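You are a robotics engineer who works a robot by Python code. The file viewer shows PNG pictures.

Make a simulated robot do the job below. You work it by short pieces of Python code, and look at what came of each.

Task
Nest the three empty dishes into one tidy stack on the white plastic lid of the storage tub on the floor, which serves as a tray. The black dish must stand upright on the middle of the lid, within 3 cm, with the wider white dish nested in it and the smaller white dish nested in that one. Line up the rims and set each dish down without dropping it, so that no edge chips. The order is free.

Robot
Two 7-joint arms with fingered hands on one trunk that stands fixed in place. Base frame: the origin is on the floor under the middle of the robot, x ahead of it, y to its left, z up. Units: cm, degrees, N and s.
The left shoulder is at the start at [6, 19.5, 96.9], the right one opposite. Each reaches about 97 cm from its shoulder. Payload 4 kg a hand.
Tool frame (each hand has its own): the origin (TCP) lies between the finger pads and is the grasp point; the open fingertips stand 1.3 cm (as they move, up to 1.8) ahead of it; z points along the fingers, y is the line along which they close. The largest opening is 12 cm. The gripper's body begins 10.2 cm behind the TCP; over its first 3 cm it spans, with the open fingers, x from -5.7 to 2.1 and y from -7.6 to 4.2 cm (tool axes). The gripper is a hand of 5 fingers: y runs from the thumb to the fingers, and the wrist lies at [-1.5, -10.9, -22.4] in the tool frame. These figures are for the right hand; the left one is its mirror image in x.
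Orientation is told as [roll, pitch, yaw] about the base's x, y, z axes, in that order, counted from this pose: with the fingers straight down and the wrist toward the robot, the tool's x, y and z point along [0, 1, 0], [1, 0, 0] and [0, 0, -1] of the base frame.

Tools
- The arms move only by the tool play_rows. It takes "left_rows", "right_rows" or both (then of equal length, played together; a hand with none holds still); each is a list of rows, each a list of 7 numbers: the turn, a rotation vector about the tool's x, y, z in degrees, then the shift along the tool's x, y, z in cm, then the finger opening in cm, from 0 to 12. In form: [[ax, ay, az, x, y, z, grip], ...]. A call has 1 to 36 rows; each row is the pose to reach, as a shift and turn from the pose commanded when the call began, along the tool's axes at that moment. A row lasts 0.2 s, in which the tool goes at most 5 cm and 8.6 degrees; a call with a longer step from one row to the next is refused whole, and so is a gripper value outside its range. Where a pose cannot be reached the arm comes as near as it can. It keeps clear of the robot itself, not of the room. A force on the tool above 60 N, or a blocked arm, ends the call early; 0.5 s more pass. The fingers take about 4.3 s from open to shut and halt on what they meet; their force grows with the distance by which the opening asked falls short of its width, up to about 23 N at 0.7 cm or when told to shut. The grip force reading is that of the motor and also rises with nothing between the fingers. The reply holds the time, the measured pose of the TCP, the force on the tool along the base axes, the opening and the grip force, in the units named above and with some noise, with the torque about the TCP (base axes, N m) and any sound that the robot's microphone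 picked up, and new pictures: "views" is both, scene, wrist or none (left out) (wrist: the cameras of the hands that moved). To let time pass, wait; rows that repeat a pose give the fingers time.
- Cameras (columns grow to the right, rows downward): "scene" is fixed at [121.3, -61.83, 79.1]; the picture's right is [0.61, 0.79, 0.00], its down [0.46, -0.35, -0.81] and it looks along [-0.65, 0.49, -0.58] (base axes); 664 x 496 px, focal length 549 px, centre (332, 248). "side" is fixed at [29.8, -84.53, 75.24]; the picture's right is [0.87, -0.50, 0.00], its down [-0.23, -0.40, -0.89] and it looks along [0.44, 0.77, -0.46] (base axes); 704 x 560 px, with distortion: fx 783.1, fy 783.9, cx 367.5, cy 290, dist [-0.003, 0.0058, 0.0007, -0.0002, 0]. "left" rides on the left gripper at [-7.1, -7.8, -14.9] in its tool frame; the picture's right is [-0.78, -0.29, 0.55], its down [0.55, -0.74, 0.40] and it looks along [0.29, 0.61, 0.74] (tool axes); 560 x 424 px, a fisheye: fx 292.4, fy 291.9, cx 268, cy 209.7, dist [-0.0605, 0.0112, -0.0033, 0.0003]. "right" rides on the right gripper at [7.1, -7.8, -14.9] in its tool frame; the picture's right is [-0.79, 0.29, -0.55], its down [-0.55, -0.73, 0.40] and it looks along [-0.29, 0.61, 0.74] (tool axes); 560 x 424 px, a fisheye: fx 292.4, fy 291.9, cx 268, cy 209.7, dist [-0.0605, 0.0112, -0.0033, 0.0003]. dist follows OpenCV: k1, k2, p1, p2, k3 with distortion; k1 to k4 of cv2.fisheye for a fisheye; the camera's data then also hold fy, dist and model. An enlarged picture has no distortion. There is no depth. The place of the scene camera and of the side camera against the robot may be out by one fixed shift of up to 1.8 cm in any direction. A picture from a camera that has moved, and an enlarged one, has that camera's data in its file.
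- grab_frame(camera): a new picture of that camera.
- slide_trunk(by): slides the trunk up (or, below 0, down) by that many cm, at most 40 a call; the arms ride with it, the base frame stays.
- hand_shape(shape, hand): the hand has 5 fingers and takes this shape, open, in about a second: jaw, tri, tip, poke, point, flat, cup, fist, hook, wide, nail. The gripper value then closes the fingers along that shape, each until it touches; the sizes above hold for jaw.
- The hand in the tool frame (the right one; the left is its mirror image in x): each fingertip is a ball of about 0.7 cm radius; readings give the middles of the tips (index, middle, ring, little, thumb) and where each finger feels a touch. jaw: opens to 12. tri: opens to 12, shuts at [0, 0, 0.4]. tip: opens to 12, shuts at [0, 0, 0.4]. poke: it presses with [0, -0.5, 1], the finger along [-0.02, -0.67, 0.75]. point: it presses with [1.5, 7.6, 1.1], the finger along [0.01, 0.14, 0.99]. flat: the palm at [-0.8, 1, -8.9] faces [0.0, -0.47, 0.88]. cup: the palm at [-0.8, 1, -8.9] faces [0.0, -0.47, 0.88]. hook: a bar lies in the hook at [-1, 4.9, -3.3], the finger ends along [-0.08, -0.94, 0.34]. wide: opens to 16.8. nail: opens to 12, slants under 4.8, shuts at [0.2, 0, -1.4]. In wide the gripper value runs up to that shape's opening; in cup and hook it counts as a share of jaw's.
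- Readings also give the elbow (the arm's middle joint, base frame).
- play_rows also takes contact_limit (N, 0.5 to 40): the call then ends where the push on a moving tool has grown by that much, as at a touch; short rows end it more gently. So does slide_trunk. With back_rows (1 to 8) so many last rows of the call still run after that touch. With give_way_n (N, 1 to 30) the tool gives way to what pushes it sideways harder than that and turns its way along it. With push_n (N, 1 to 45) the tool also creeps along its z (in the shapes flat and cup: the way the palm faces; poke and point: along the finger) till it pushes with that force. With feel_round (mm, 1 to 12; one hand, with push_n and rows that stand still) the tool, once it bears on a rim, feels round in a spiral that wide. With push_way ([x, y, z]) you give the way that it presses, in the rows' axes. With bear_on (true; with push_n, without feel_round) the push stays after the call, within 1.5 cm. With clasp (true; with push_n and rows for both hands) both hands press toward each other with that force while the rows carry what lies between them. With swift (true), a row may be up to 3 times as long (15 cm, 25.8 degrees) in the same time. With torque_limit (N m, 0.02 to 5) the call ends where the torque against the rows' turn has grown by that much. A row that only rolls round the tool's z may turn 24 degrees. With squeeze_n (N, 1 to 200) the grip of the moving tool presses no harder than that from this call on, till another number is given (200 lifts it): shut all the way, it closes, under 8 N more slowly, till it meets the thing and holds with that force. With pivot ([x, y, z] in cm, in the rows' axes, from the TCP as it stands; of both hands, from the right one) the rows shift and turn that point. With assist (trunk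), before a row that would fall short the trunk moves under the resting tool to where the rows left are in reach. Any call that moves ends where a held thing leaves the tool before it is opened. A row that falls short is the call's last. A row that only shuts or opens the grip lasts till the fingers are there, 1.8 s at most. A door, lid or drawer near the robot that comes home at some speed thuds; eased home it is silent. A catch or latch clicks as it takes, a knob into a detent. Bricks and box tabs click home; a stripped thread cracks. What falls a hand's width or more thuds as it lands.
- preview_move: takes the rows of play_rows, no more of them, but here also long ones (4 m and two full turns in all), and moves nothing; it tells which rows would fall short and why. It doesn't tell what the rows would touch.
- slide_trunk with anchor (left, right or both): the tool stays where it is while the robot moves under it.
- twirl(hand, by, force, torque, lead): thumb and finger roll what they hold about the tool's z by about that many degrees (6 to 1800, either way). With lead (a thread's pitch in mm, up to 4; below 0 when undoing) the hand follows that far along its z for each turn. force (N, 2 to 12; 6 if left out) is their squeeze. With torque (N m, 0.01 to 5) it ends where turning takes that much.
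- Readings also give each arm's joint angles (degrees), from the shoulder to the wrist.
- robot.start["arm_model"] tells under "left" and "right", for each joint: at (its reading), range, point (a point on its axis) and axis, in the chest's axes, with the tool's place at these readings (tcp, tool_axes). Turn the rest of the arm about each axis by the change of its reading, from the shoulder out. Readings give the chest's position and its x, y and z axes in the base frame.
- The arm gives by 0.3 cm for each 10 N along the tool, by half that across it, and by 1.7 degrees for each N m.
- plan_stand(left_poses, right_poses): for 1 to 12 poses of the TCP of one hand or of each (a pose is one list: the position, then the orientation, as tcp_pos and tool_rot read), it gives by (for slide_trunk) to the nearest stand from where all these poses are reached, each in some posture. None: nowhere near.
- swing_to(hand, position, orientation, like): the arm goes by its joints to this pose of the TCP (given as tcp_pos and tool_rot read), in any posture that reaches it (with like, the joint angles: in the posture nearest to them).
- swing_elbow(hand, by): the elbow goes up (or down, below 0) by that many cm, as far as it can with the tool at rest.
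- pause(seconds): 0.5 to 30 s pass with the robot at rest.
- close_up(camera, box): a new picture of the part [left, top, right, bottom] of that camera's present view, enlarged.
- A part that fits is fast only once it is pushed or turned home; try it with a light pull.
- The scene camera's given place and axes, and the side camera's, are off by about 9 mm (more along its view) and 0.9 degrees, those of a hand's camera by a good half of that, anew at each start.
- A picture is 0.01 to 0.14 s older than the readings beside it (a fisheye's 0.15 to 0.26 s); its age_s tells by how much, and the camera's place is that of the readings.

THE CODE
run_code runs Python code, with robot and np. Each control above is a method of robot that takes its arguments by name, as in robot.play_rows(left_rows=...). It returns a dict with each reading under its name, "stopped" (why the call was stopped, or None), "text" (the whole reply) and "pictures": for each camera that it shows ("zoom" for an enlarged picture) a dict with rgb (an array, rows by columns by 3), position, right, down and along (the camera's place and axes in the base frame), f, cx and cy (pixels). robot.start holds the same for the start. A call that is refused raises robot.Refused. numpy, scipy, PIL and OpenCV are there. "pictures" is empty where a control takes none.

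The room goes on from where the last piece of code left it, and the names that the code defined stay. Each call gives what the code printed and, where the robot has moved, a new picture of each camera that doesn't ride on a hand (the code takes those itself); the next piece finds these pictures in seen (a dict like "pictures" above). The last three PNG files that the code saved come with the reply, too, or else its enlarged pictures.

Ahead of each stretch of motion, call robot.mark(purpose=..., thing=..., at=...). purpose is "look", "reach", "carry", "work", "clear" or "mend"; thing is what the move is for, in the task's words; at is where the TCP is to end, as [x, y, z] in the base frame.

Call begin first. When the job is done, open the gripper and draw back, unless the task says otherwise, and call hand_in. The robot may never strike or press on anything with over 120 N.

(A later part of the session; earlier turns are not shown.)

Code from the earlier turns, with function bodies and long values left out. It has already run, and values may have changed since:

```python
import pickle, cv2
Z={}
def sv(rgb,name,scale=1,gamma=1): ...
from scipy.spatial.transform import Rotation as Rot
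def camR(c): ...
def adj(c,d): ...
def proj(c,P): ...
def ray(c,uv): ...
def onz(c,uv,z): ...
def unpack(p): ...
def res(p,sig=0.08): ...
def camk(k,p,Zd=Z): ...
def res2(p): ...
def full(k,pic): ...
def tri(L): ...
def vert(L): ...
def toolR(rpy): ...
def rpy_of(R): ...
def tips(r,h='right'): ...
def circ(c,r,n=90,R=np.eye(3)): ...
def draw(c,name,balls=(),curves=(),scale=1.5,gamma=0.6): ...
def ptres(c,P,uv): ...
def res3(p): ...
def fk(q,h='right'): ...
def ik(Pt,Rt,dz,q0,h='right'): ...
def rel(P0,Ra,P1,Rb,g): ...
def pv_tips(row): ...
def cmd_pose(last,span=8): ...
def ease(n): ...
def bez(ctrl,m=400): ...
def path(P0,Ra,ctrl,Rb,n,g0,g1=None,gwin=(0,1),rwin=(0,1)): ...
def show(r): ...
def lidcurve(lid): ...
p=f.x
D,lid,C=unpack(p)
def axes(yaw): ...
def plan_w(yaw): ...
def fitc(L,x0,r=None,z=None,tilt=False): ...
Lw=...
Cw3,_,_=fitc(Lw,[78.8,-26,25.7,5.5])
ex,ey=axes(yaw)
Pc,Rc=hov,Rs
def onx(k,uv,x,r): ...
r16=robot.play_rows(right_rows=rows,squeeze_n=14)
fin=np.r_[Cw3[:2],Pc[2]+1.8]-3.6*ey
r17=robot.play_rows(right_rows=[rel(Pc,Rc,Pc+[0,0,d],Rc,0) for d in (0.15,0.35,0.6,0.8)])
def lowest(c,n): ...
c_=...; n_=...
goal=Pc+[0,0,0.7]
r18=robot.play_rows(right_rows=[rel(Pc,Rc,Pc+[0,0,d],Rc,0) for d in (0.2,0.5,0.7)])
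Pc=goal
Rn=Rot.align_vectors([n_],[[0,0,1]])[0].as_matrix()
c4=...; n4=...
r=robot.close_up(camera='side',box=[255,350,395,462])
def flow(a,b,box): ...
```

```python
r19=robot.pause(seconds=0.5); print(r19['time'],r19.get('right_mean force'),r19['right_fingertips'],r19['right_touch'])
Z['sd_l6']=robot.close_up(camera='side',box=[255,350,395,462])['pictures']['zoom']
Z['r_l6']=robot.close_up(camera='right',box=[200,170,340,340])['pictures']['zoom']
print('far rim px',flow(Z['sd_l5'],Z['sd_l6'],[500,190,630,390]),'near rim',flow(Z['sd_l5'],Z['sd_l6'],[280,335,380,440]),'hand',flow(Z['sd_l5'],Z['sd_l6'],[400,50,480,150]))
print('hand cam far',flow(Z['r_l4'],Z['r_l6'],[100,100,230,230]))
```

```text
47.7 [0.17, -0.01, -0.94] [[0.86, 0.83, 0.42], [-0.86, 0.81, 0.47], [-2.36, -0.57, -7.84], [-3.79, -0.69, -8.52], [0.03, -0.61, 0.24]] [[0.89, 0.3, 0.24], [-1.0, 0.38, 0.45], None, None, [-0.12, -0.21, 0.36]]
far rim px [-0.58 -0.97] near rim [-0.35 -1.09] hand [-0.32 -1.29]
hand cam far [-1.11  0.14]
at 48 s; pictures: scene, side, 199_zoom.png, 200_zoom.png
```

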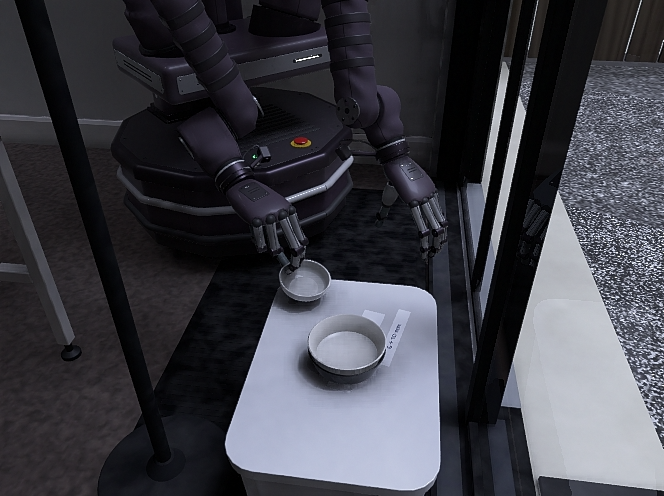

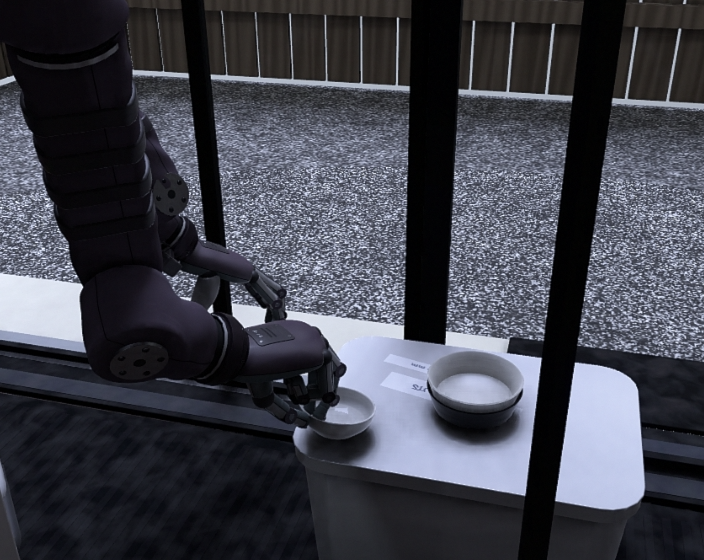

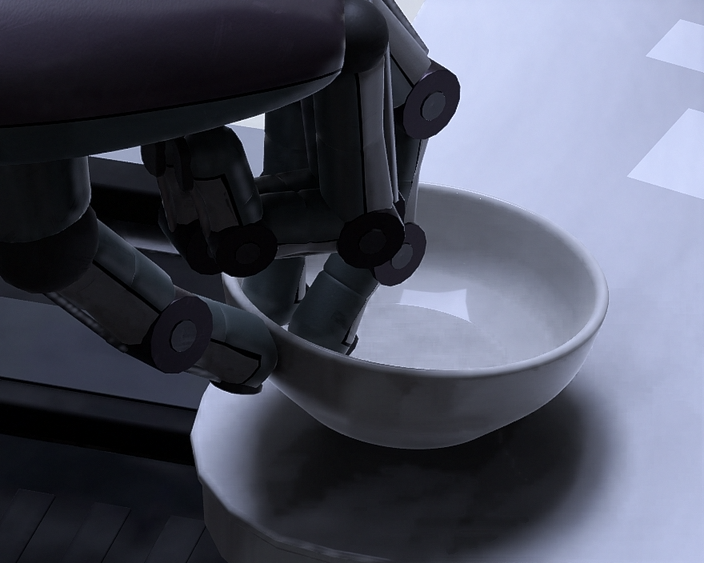

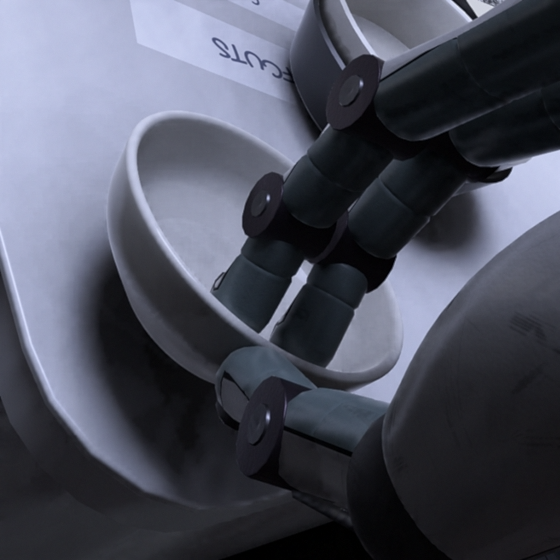

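```python
dxy=np.r_[Cw3[:2]+0.62*ey[:2]-c4[:2],0]
goal=Pc+dxy+[0,0,28.1-25.75]
rows=path(Pc,Rc,[Pc+0.1*dxy+[0,0,6],Pc+0.3*dxy+[0,0,6],Pc+dxy+[0,0,6.5],Pc+dxy+[0,0,6.5],goal],Rc,17,0)
print(np.array([np.r_[c4[:2]-Cw3[:2],21.9]+Rc@np.array(q[3:6]) for q in rows]))
t=robot.preview_move(right_rows=rows+[rel(Pc,Rc,goal-[0,0,2.1],toolR([0,-8,8]),0),rel(Pc,Rc,goal-[0,0,1.8],toolR([0,15,8]),0)])['text']; print(t)
if t.startswith('every row'):
    r20=robot.play_rows(right_rows=rows); show(r20); Pc=goal
    Z['r_c5']=robot.close_up(camera='right',box=[200,170,340,340])['pictures']['zoom']
    Z['sc_c5']=robot.close_up(camera='scene',box=[280,287,420,392])['pictures']['zoom']
    Z['sd_c5']=robot.close_up(camera='side',box=[400,320,545,435])['pictures']['zoom']
    Rn=Rot.align_vectors([n4],[[0,0,1]])[0].as_matrix()
    cur=[circ(Cw3,5.5),circ(c4+np.array(r20['right_tcp_pos'])-r18['right_tcp_pos'],4.24,R=Rn)]
    for k,n in (('r_c5','a'),('sc_c5','b'),('sd_c5','c')): draw(camk(k,p),n+'.png',(),cur,gamma=0.8)
```

```text
[[-15.78   3.84  22.08]
 [-15.62   3.8   22.61]
 [-15.3    3.73  23.44]
 [-14.71   3.59  24.49]
 [-13.71   3.36  25.58]
 [-12.29   3.04  26.47]
 [-10.56   2.64  27.1 ]
 [ -8.67   2.21  27.52]
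 [ -6.72   1.76  27.77]
 [ -4.79   1.32  27.87]
 [ -2.96   0.9   27.83]
 [ -1.3    0.52  27.59]
 [ -0.01   0.23  26.95]
 [  0.53   0.11  25.88]
 [  0.61   0.09  24.99]
 [  0.61   0.09  24.44]
 [  0.61   0.09  24.25]]
every row is in reach
right fingertips at the last pose, as now bent (base frame): [[76.2, -25.5, 25.7], [76.4, -27.2, 25.6], [77.4, -28.6, 34.0], [77.7, -30.0, 34.6], [75.0, -26.6, 26.2]]
stopped None
time: 51.6
left_tcp_pos: [60.12, 2.52, 21.34]
right_tcp_pos: [75.68, -26.54, 28.4]
right_tool_rot: [-0.1, -18.9, 8.2]
right_ft_force: [-0.7, -0.5, -0.6]
right_ft_torque: [-0.01, 0.02, 0.01]
right_grip_width: 0.19
right_finger_force: 13.8
right_shape: tri
right_fingertips: [[0.86, 0.83, 0.42], [-0.89, 0.83, 0.37], [-2.36, -0.57, -7.84], [-3.79, -0.69, -8.52], [0.03, -0.61, 0.24]]
right_touch: [[0.93, 0.25, 0.33], [-0.97, 0.4, 0.34], -, -, [-0.15, -0.12, 0.55]]
right_joint angles: [13.7, 62.3, 3.7, 86.0, -6.9, -22.9, -24.4]
right_elbow: [38.31, -30.97, 74.68]
right joints allow a turn about the tool's z of: [150.0, -30.0]
trunk travel left (down, up): [-7.2, 51.8]
chest position: [-0.96, -0.11, 65.21]
chest axes: [[0.9999, -0.0002, 0.0129], [0.0002, 1.0, 0.0025], [-0.0129, -0.0025, 0.9999]]
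at 52 s; pictures: scene, side, a.png, b.png, c.png
```

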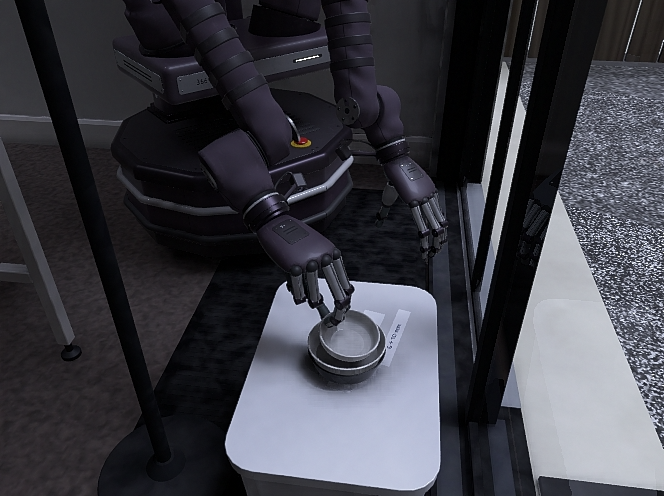

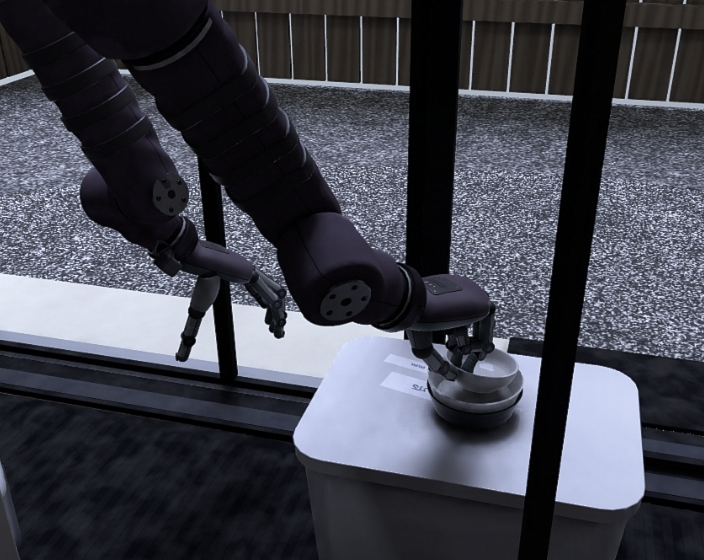

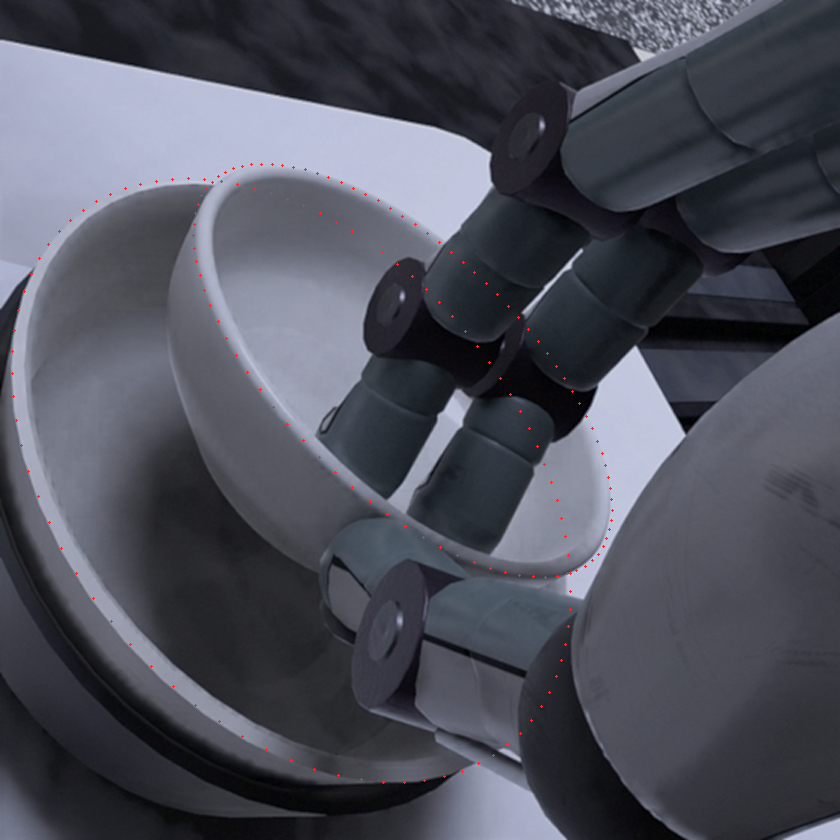

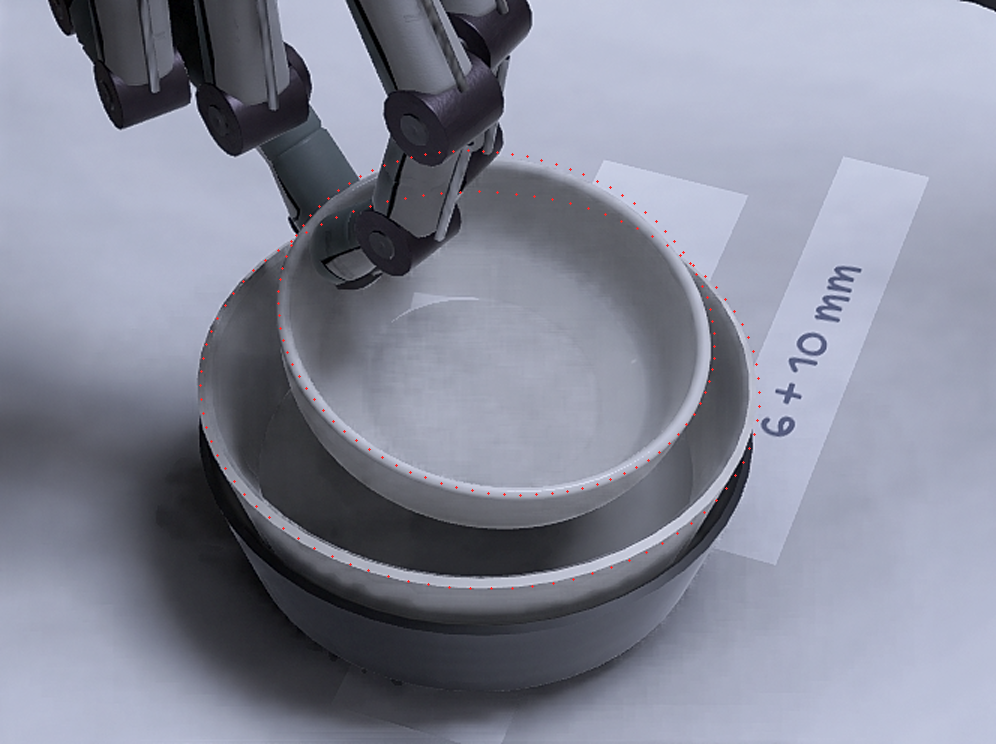

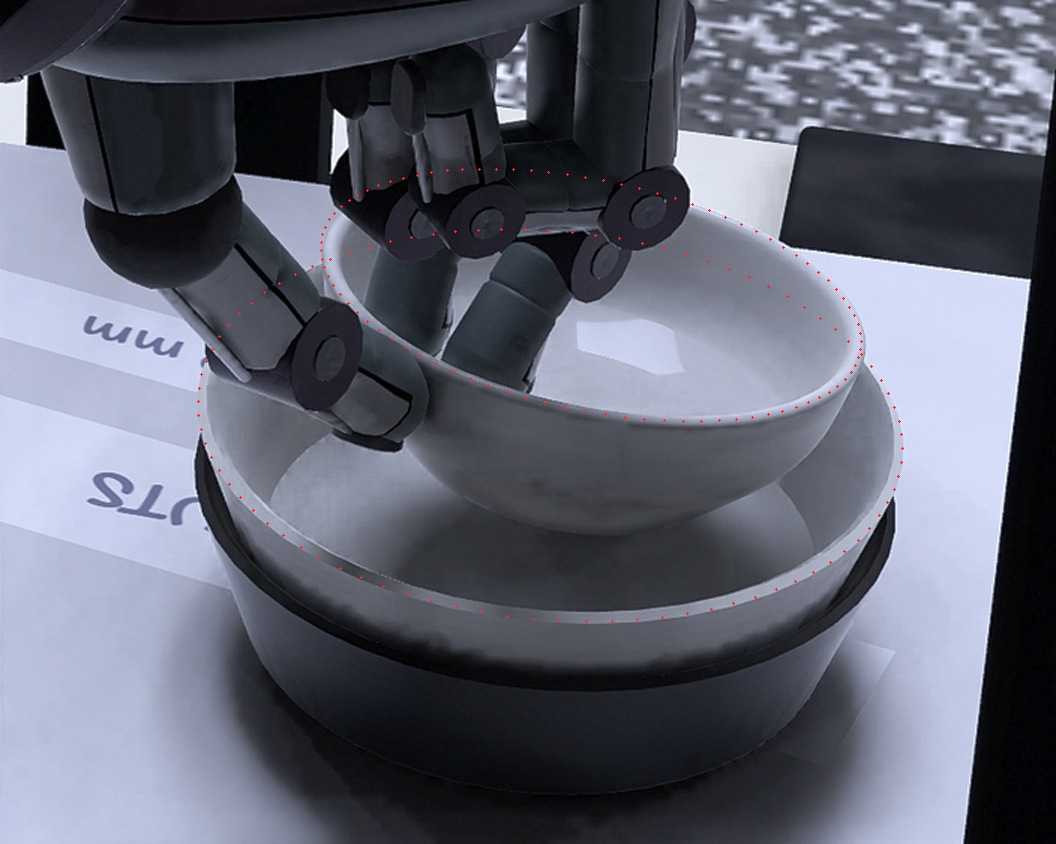

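```python
Cw4,_,_=fitc([('sc_c5',[(198,385),(755,400),(480,588),(300,533),(680,536),(250,272),(720,298)]),('sd_c5',[(197,405),(902,450),(590,622),(400,592),(800,582),(250,512),(880,383),(315,268)]),Lw[1]],[78.9,-25.8,25.7,5.5])
c5,_,n5=fitc([('sc_c5',[(278,312),(711,345),(510,157),(510,501),(350,446),(650,458),(620,198)]),('sd_c5',[(322,252),(862,345),(690,426),(500,394),(820,398),(780,242),(700,208)])],[79.5,-25.9,27.8,4.2],tilt=True)
o=c5-Cw4; print('offset along ey, ex',o@ey,o@ex)
assert abs(o@ey-0.6)<0.3 and abs(o@ex)<0.45
pv=np.array([0,0.1,0.35]); Pp=Pc+Rc@pv
ds=[0.2,0.45,0.65,0.8]+list(0.8+0.12*np.arange(1,14))
rows=[];poses=[]
for d in ds:
    R=toolR([0,np.interp(d,[0.8,1.85],[-19,-9]),8])
    Q=Pp-(o@ex)*ex*min(1,d/0.7)+(0.36-o@ey)*ey*np.interp(d,[0.8,1.8],[0,1])+[0,0,-d]
    rows.append(rel(Pc,Rc,Q-R@pv,R,0)); poses.append((Q-R@pv,R))
r21=robot.play_rows(right_rows=rows,contact_limit=2.5); show(r21)
Z['r_c6']=robot.close_up(camera='right',box=[200,170,340,340])['pictures']['zoom']
Z['sc_c6']=robot.close_up(camera='scene',box=[280,287,420,392])['pictures']['zoom']
Z['sd_c6']=robot.close_up(camera='side',box=[400,320,545,435])['pictures']['zoom']
cur=[circ(Cw4,5.5),circ(Cw4+0.4*ey+[0,0,0.5],4.24)]
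for k,n in (('r_c6','a'),('sc_c6','b'),('sd_c6','c')): draw(camk(k,p),n+'.png',(),cur,gamma=0.8)
```

```text
circle [ 78.92 -25.83  25.67] 5.49 lean x,y [0. 0.] rms 0.049
circle [ 79.54 -25.95  27.82] 4.24 lean x,y [9.07 1.19] rms 0.048
offset along ey, ex 0.6038445914781679 -0.2002995585904237
stopped stopped in row 15 (right hand): the force on the tool changed by as much as was asked; the commanded pose now lies on the row's line, as far along as the tool got
time: 55.1
left_tcp_pos: [60.11, 2.52, 21.33]
right_tcp_pos: [75.37, -26.31, 26.46]
right_tool_rot: [0.0, -9.2, 8.0]
right_ft_force: [0.7, -0.6, 0.5]
right_ft_torque: [0.02, -0.04, -0.01]
right_grip_width: 0.22
right_finger_force: 14.0
right_shape: tri
right_fingertips: [[0.76, 0.77, 0.37], [-0.93, 0.71, 0.35], [-2.36, -0.57, -7.84], [-3.79, -0.69, -8.52], [-0.04, -0.73, 0.26]]
right_touch: [[0.95, 0.27, 0.55], [-1.0, 0.32, 0.39], -, -, [-0.03, -0.1, 0.27]]
right_joint angles: [7.2, 65.6, -3.7, 77.7, -0.8, -9.4, -22.9]
right_elbow: [39.0, -27.41, 73.82]
right joints allow a turn about the tool's z of: [30.0, -80.0]
trunk travel left (down, up): [-7.1, 51.9]
chest position: [-0.96, -0.1, 65.21]
chest axes: [[0.9999, -0.0002, 0.013], [0.0001, 1.0, 0.0024], [-0.013, -0.0024, 0.9999]]
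stopped in row 15 (right hand): the force on the tool changed by as much as was asked; the commanded pose now lies on the row's line, as far along as the tool got
at 55 s; pictures: scene, side, a.png, b.png, c.png
```

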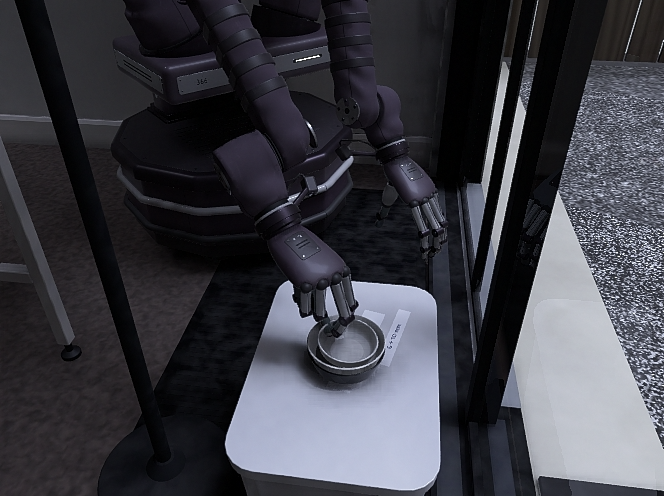

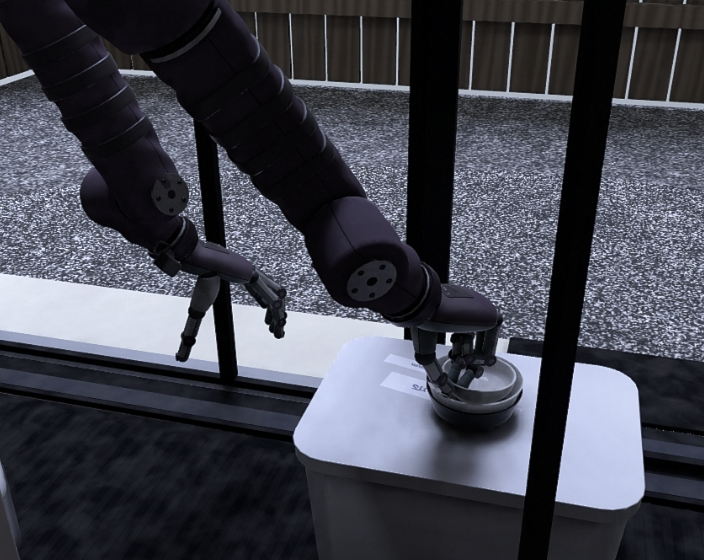

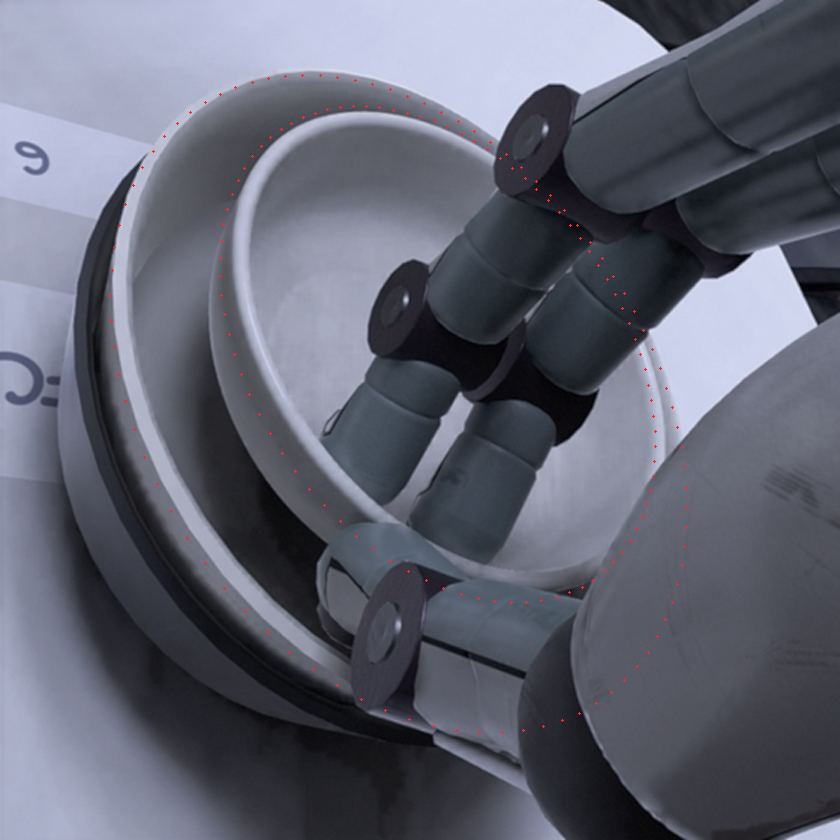

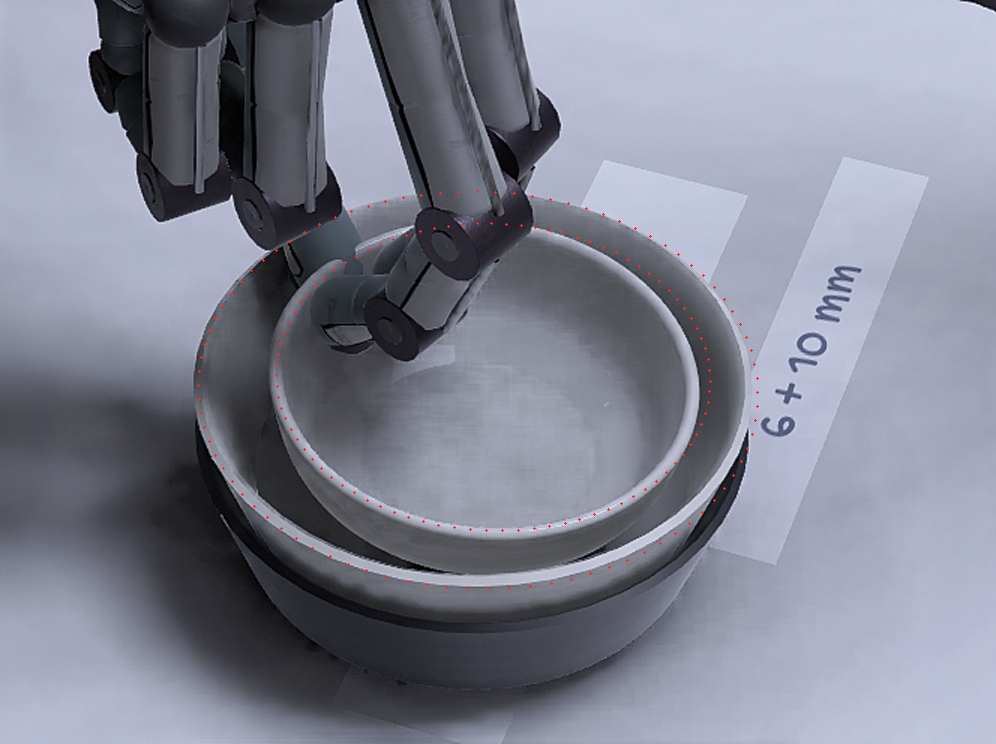

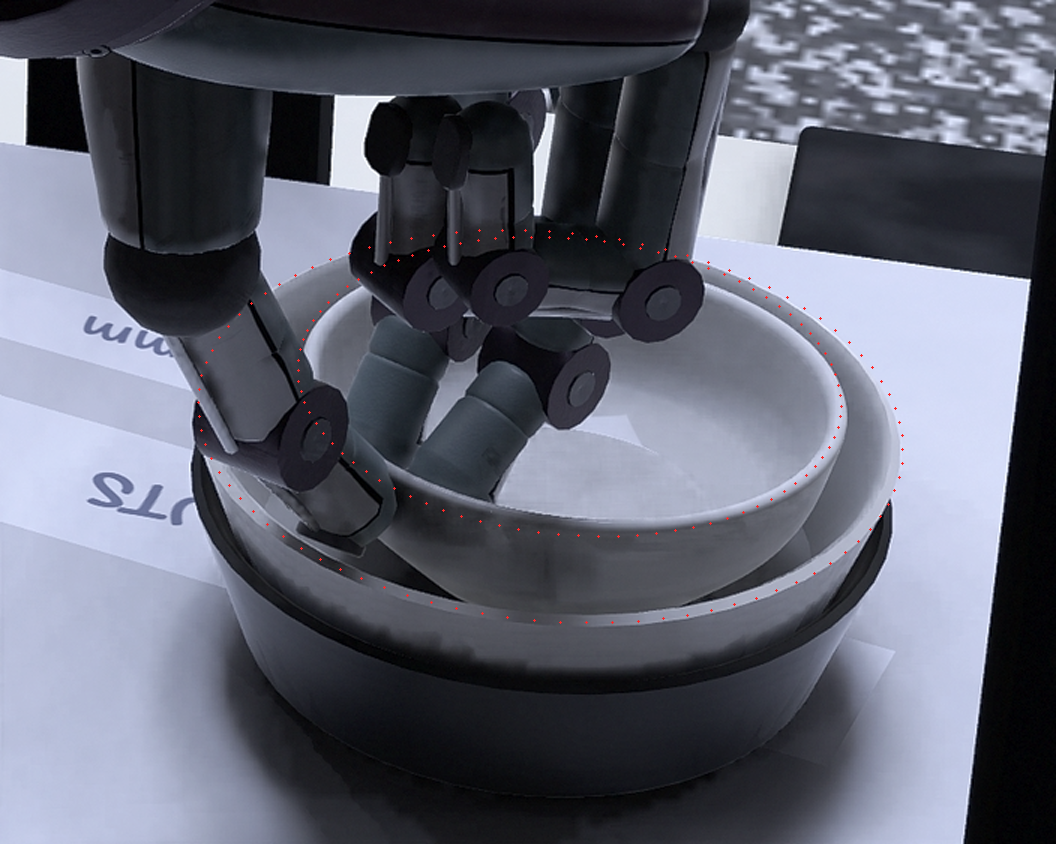

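```python
Cw5,_,_=fitc([('sc_c6',[(194,388),(751,400),(478,586),(300,535),(680,531),(250,268),(720,305),(600,210),(400,197)]),('sd_c6',[(899,452),(590,625),(400,595),(800,583),(250,516),(850,353),(300,278),(740,279)])],[78.9,-25.8,25.7,5.5])
Ls=[('sc_c6',[(269,373),(701,390),(500,538),(350,495),(650,489),(600,246),(310,282),(390,233)]),('sd_c6',[(305,355),(846,410),(630,531),(450,507),(800,485),(740,296),(340,303)])]
c6,_,n6=fitc(Ls,[79.3,-25.9,26.2,4.2],tilt=True); print(lowest(c6,n6))
o=c6-Cw5; print('offset along ey, ex',o@ey,o@ex,o[2])
T=tips(r21); print((T-Cw5)@ey,(T-Cw5)@ex,T[:,2]-Cw5[2])
Z['sd_t']=robot.close_up(camera='side',box=[418,368,478,416])['pictures']['zoom']; sv(Z['sd_t']['rgb'],'a.png',1.5,0.6)
Z['r_t']=robot.close_up(camera='right',box=[215,255,285,325])['pictures']['zoom']; sv(Z['r_t']['rgb'],'b.png',1.5,0.6)
Pk,Rk=cmd_pose(r21,5)
```

```text
circle [ 78.82 -25.86  25.67] 5.48 lean x,y [0. 0.] rms 0.056
circle [ 79.27 -25.92  26.19] 4.23 lean x,y [2.49 0.84] rms 0.044
23.13757387132582
offset along ey, ex 0.438710372921009 -0.12112748706427867 0.5218206846023854
[-2.66 -2.72 -5.3  -5.52 -4.16] [ 0.79 -0.9  -2.33 -3.76 -0.01] [0.55 0.56 8.44 9.09 0.42]
cmd [ 75.46 -26.27  26.35] [-0.05 -9.11  8.06] 14 0.03271959956973092 meas [75.37, -26.31, 26.46] [0.0, -9.2, 8.0]
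at 55 s; pictures: scene, side, a.png, b.png
```

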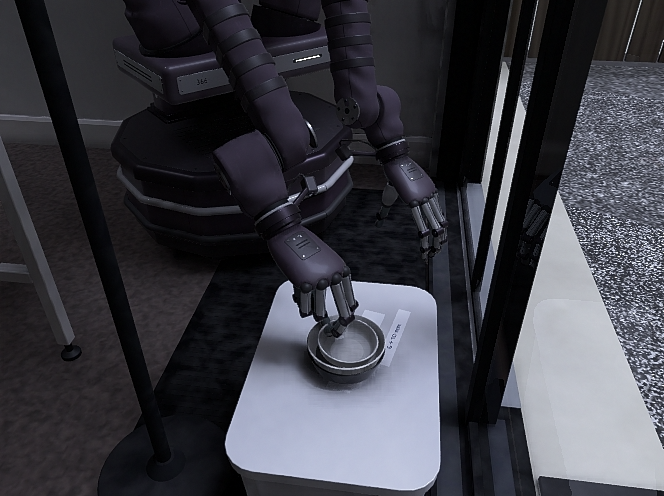

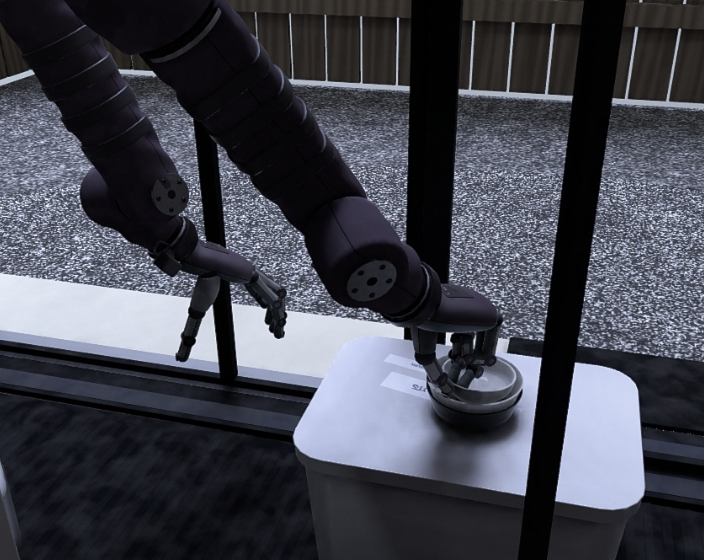

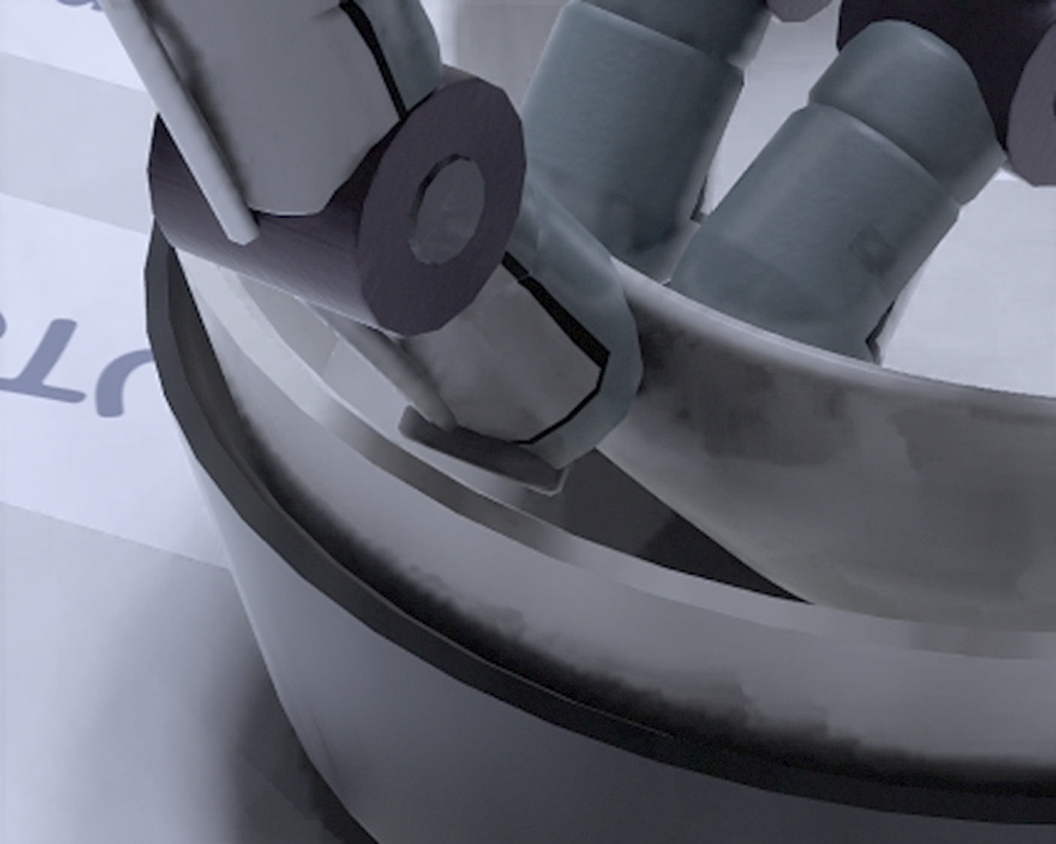

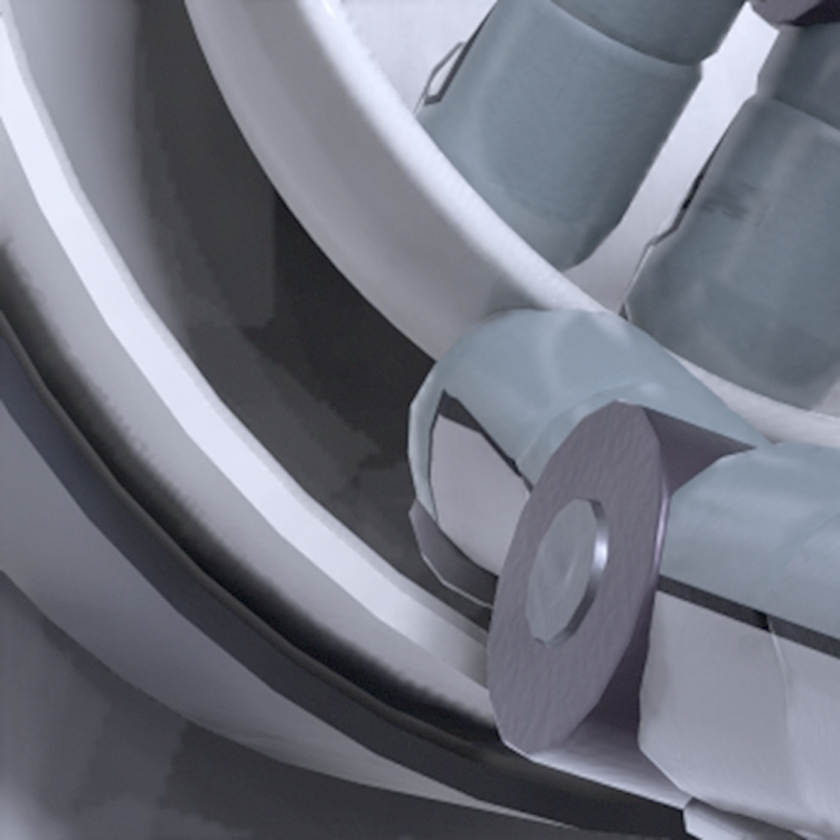

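```python
Pc,Rc=Pk,toolR([0,-9,8]); Pp=Pc+Rc@pv; rows=[]
for d,pt,b in ((0.1,-7,0.02),(0.2,-5,0.04),(0.28,-3,0.05)):
    R=toolR([0,pt,8]); Q=Pp+[0,0,-d]-b*ey-R@pv; rows.append(rel(Pc,Rc,Q,R,0))
r22=robot.play_rows(right_rows=rows,contact_limit=4); show(r22); Pc,Rc=Q,R
Z['r_c7']=robot.close_up(camera='right',box=[200,170,340,340])['pictures']['zoom']
Z['sc_c7']=robot.close_up(camera='scene',box=[280,287,420,392])['pictures']['zoom']
Z['sd_c7']=robot.close_up(camera='side',box=[400,320,545,435])['pictures']['zoom']
cur=[circ(Cw5,5.5),circ(Cw5+0.4*ey+[0,0,0.42],4.24)]
for k,n in (('r_c7','a'),('sc_c7','b'),('sd_c7','c')): draw(camk(k,p),n+'.png',(),cur,gamma=0.8)
T=tips(r22); print((T-Cw5)@ey,(T-Cw5)@ex,T[:,2]-Cw5[2])
```

```text
stopped None
time: 56.3
left_tcp_pos: [60.11, 2.52, 21.34]
right_tcp_pos: [75.48, -26.17, 26.31]
right_tool_rot: [0.0, -3.6, 8.1]
right_ft_force: [0.1, 1.6, 3.2]
right_ft_torque: [0.0, -0.08, 0.03]
right_grip_width: 0.24
right_finger_force: 13.9
right_shape: tri
right_fingertips: [[0.8, 0.62, 0.46], [-0.89, 0.71, 0.31], [-2.36, -0.57, -7.84], [-3.79, -0.69, -8.52], [0.1, -0.61, 0.31]]
right_touch: [[0.95, 0.36, 0.5], [-1.15, 0.31, 0.73], -, -, [0.01, -0.51, 0.24]]
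right_joint angles: [3.8, 67.5, -8.2, 72.5, 0.8, -0.4, -20.2]
right_elbow: [39.84, -25.8, 73.56]
right joints allow a turn about the tool's z of: [30.0, -70.0]
trunk travel left (down, up): [-7.1, 51.9]
chest position: [-0.97, -0.09, 65.22]
chest axes: [[0.9999, -0.0002, 0.0131], [0.0002, 1.0, 0.0023], [-0.0131, -0.0023, 0.9999]]
[-2.71 -2.62 -4.41 -4.57 -3.94] [ 0.96 -0.73 -2.2  -3.63  0.26] [0.22 0.38 8.43 9.1  0.3 ]
at 56 s; pictures: scene, side, a.png, b.png, c.png
```

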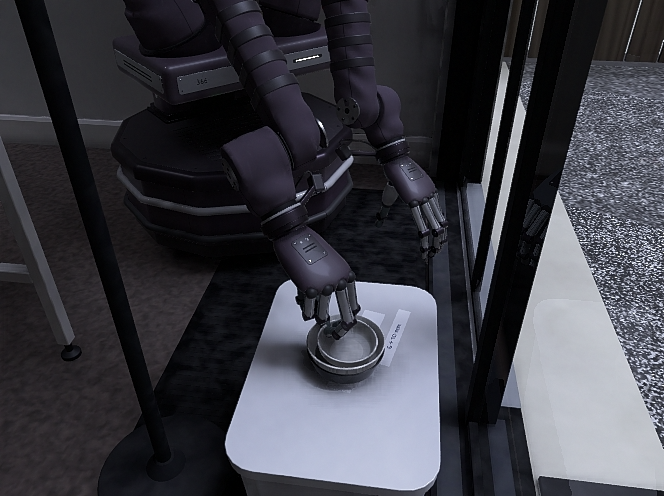

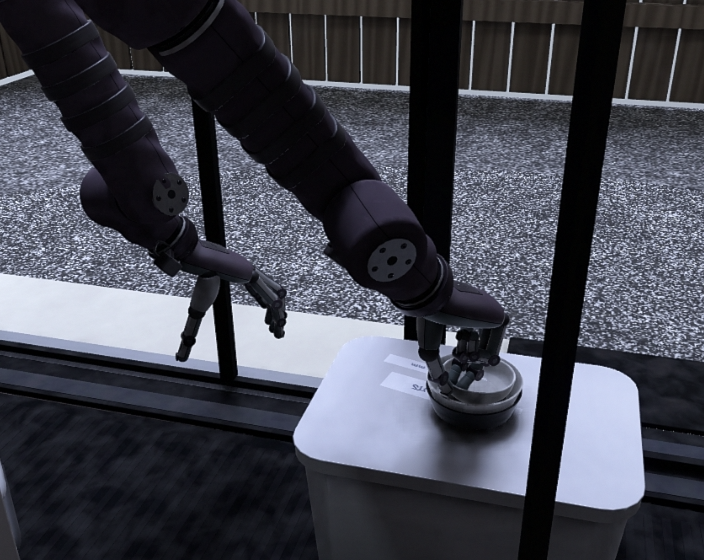

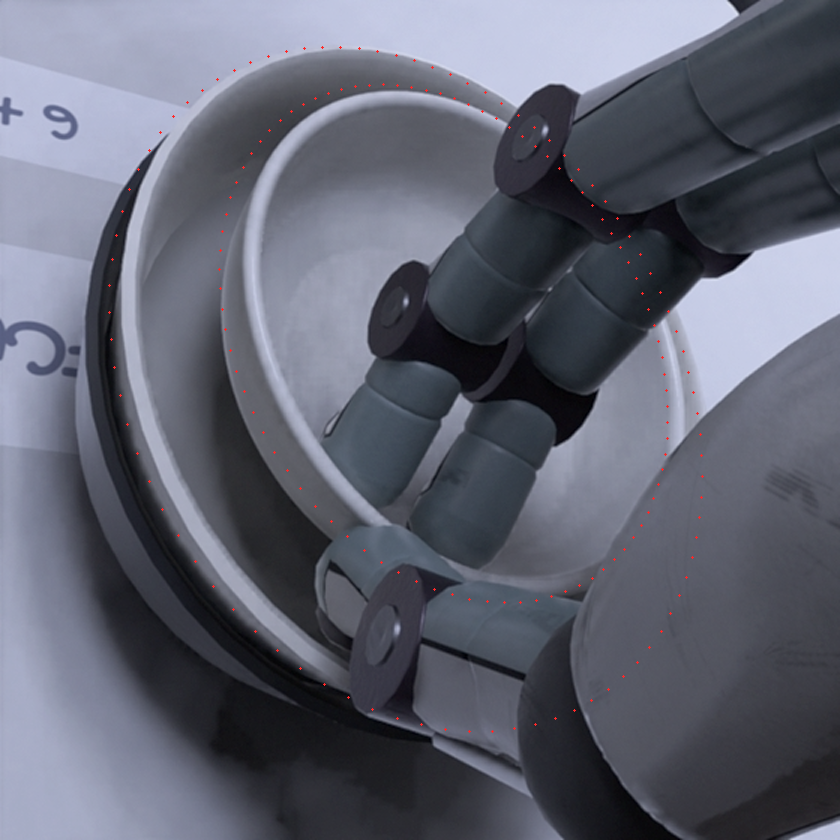

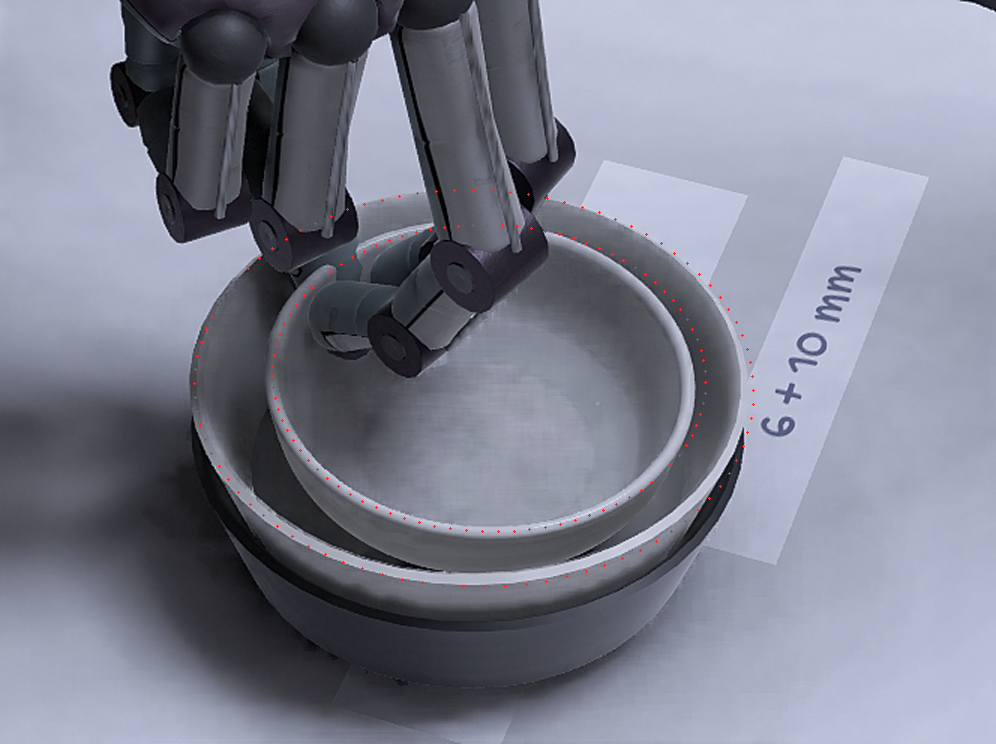

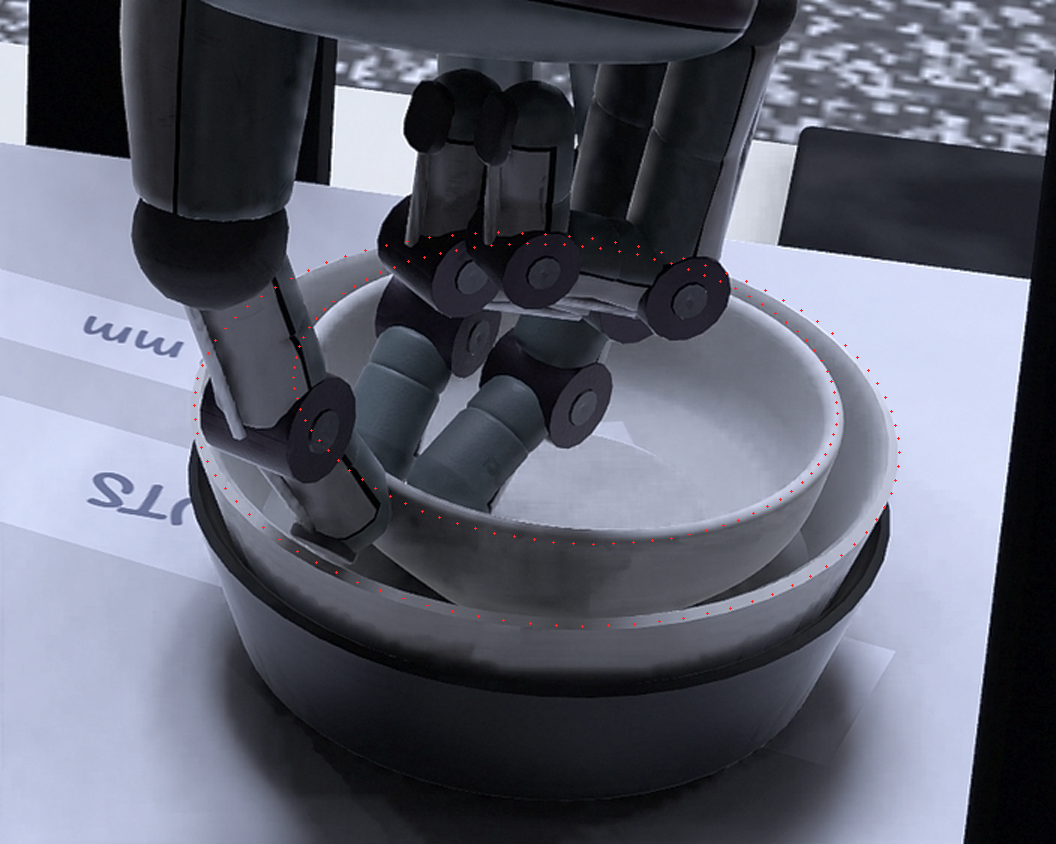

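```python
F0=Pc+Rc@np.array([0,0.7,0.38]); rows=[]
for g,pt,du,dz in ((0.5,0,0.42,0.05),(0.8,7,0.72,0.03),(1.2,13,0.95,0),(1.7,17,0.95,0),(2.2,17,0.65,0),(2.2,17,0.3,0),(2.2,17,0.05,0),(2.2,17,-0.15,0.02),(2.2,17,-0.28,0.04)):
    R=toolR([0,pt,8]); Q=F0+du*ey+[0,0,dz]-R@np.array([0,0.7+g/2,0.46]); rows.append(rel(Pc,Rc,Q,R,g))
    th=Q+R@np.array([0,-0.78-g/2,0.4])-Cw5; print(round(th@ey,2),round(th[2],2))
t=robot.preview_move(right_rows=rows)['text']; print(t)
if t.startswith('every row'):
    robot.mark(purpose='work',thing='smaller white dish',at=list(map(float,np.round(Q,1))))
    r23=robot.play_rows(right_rows=rows,contact_limit=7); show(r23); Pc,Rc=Q,R
    Z['r_c8']=robot.close_up(camera='right',box=[200,150,360,340])['pictures']['zoom']
    Z['sc_c8']=robot.close_up(camera='scene',box=[280,287,420,392])['pictures']['zoom']
    Z['sd_c8']=robot.close_up(camera='side',box=[400,320,545,435])['pictures']['zoom']
    cur=[circ(Cw5,5.5),circ(Cw5+[0,0,0.42],4.24)]
    for k,n in (('r_c8','a'),('sc_c8','b'),('sd_c8','c')): draw(camk(k,p),n+'.png',(),cur,gamma=0.8)
    T=tips(r23); print((T-Cw5)@ey,(T-Cw5)@ex,T[:,2]-Cw5[2])
```

```text
-4.24 0.18
-4.21 0.44
-4.33 0.73
-4.75 1.06
-5.53 1.21
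-5.88 1.21
-6.13 1.21
-6.33 1.23
-6.46 1.25
every row is in reach
right fingertips at the last pose, as now bent (base frame): [[74.7, -25.6, 26.2], [75.0, -27.3, 26.3], [76.3, -28.6, 34.4], [76.6, -30.0, 35.0], [73.5, -26.5, 26.7]]
stopped None
time: 59.0
left_tcp_pos: [60.11, 2.52, 21.34]
right_tcp_pos: [74.11, -26.46, 26.83]
right_tool_rot: [-0.2, 16.6, 7.9]
right_ft_force: [0.3, 1.3, -0.1]
right_ft_torque: [-0.01, 0.01, -0.03]
right_grip_width: 2.28
right_finger_force: 0.0
right_shape: tri
right_fingertips: [[0.91, 1.8, 0.42], [-0.84, 1.85, 0.5], [-2.41, -0.94, -6.58], [-3.77, -0.98, -7.31], [0.03, -2.03, 0.3]]
right_joint angles: [-0.2, 75.7, -14.7, 51.6, -3.5, 32.8, -9.7]
right_elbow: [40.91, -21.97, 69.83]
right joints allow a turn about the tool's z of: [70.0, -30.0]
trunk travel left (down, up): [-7.1, 51.9]
chest position: [-0.95, -0.09, 65.22]
chest axes: [[0.9999, -0.0002, 0.0128], [0.0002, 1.0, 0.0023], [-0.0128, -0.0023, 0.9999]]
[-3.14 -3.12 -3.77 -3.6  -6.78] [ 0.97 -0.78 -2.33 -3.69  0.09] [0.24 0.16 7.75 8.46 1.46]
at 59 s; pictures: scene, side, a.png, b.png, c.png
```

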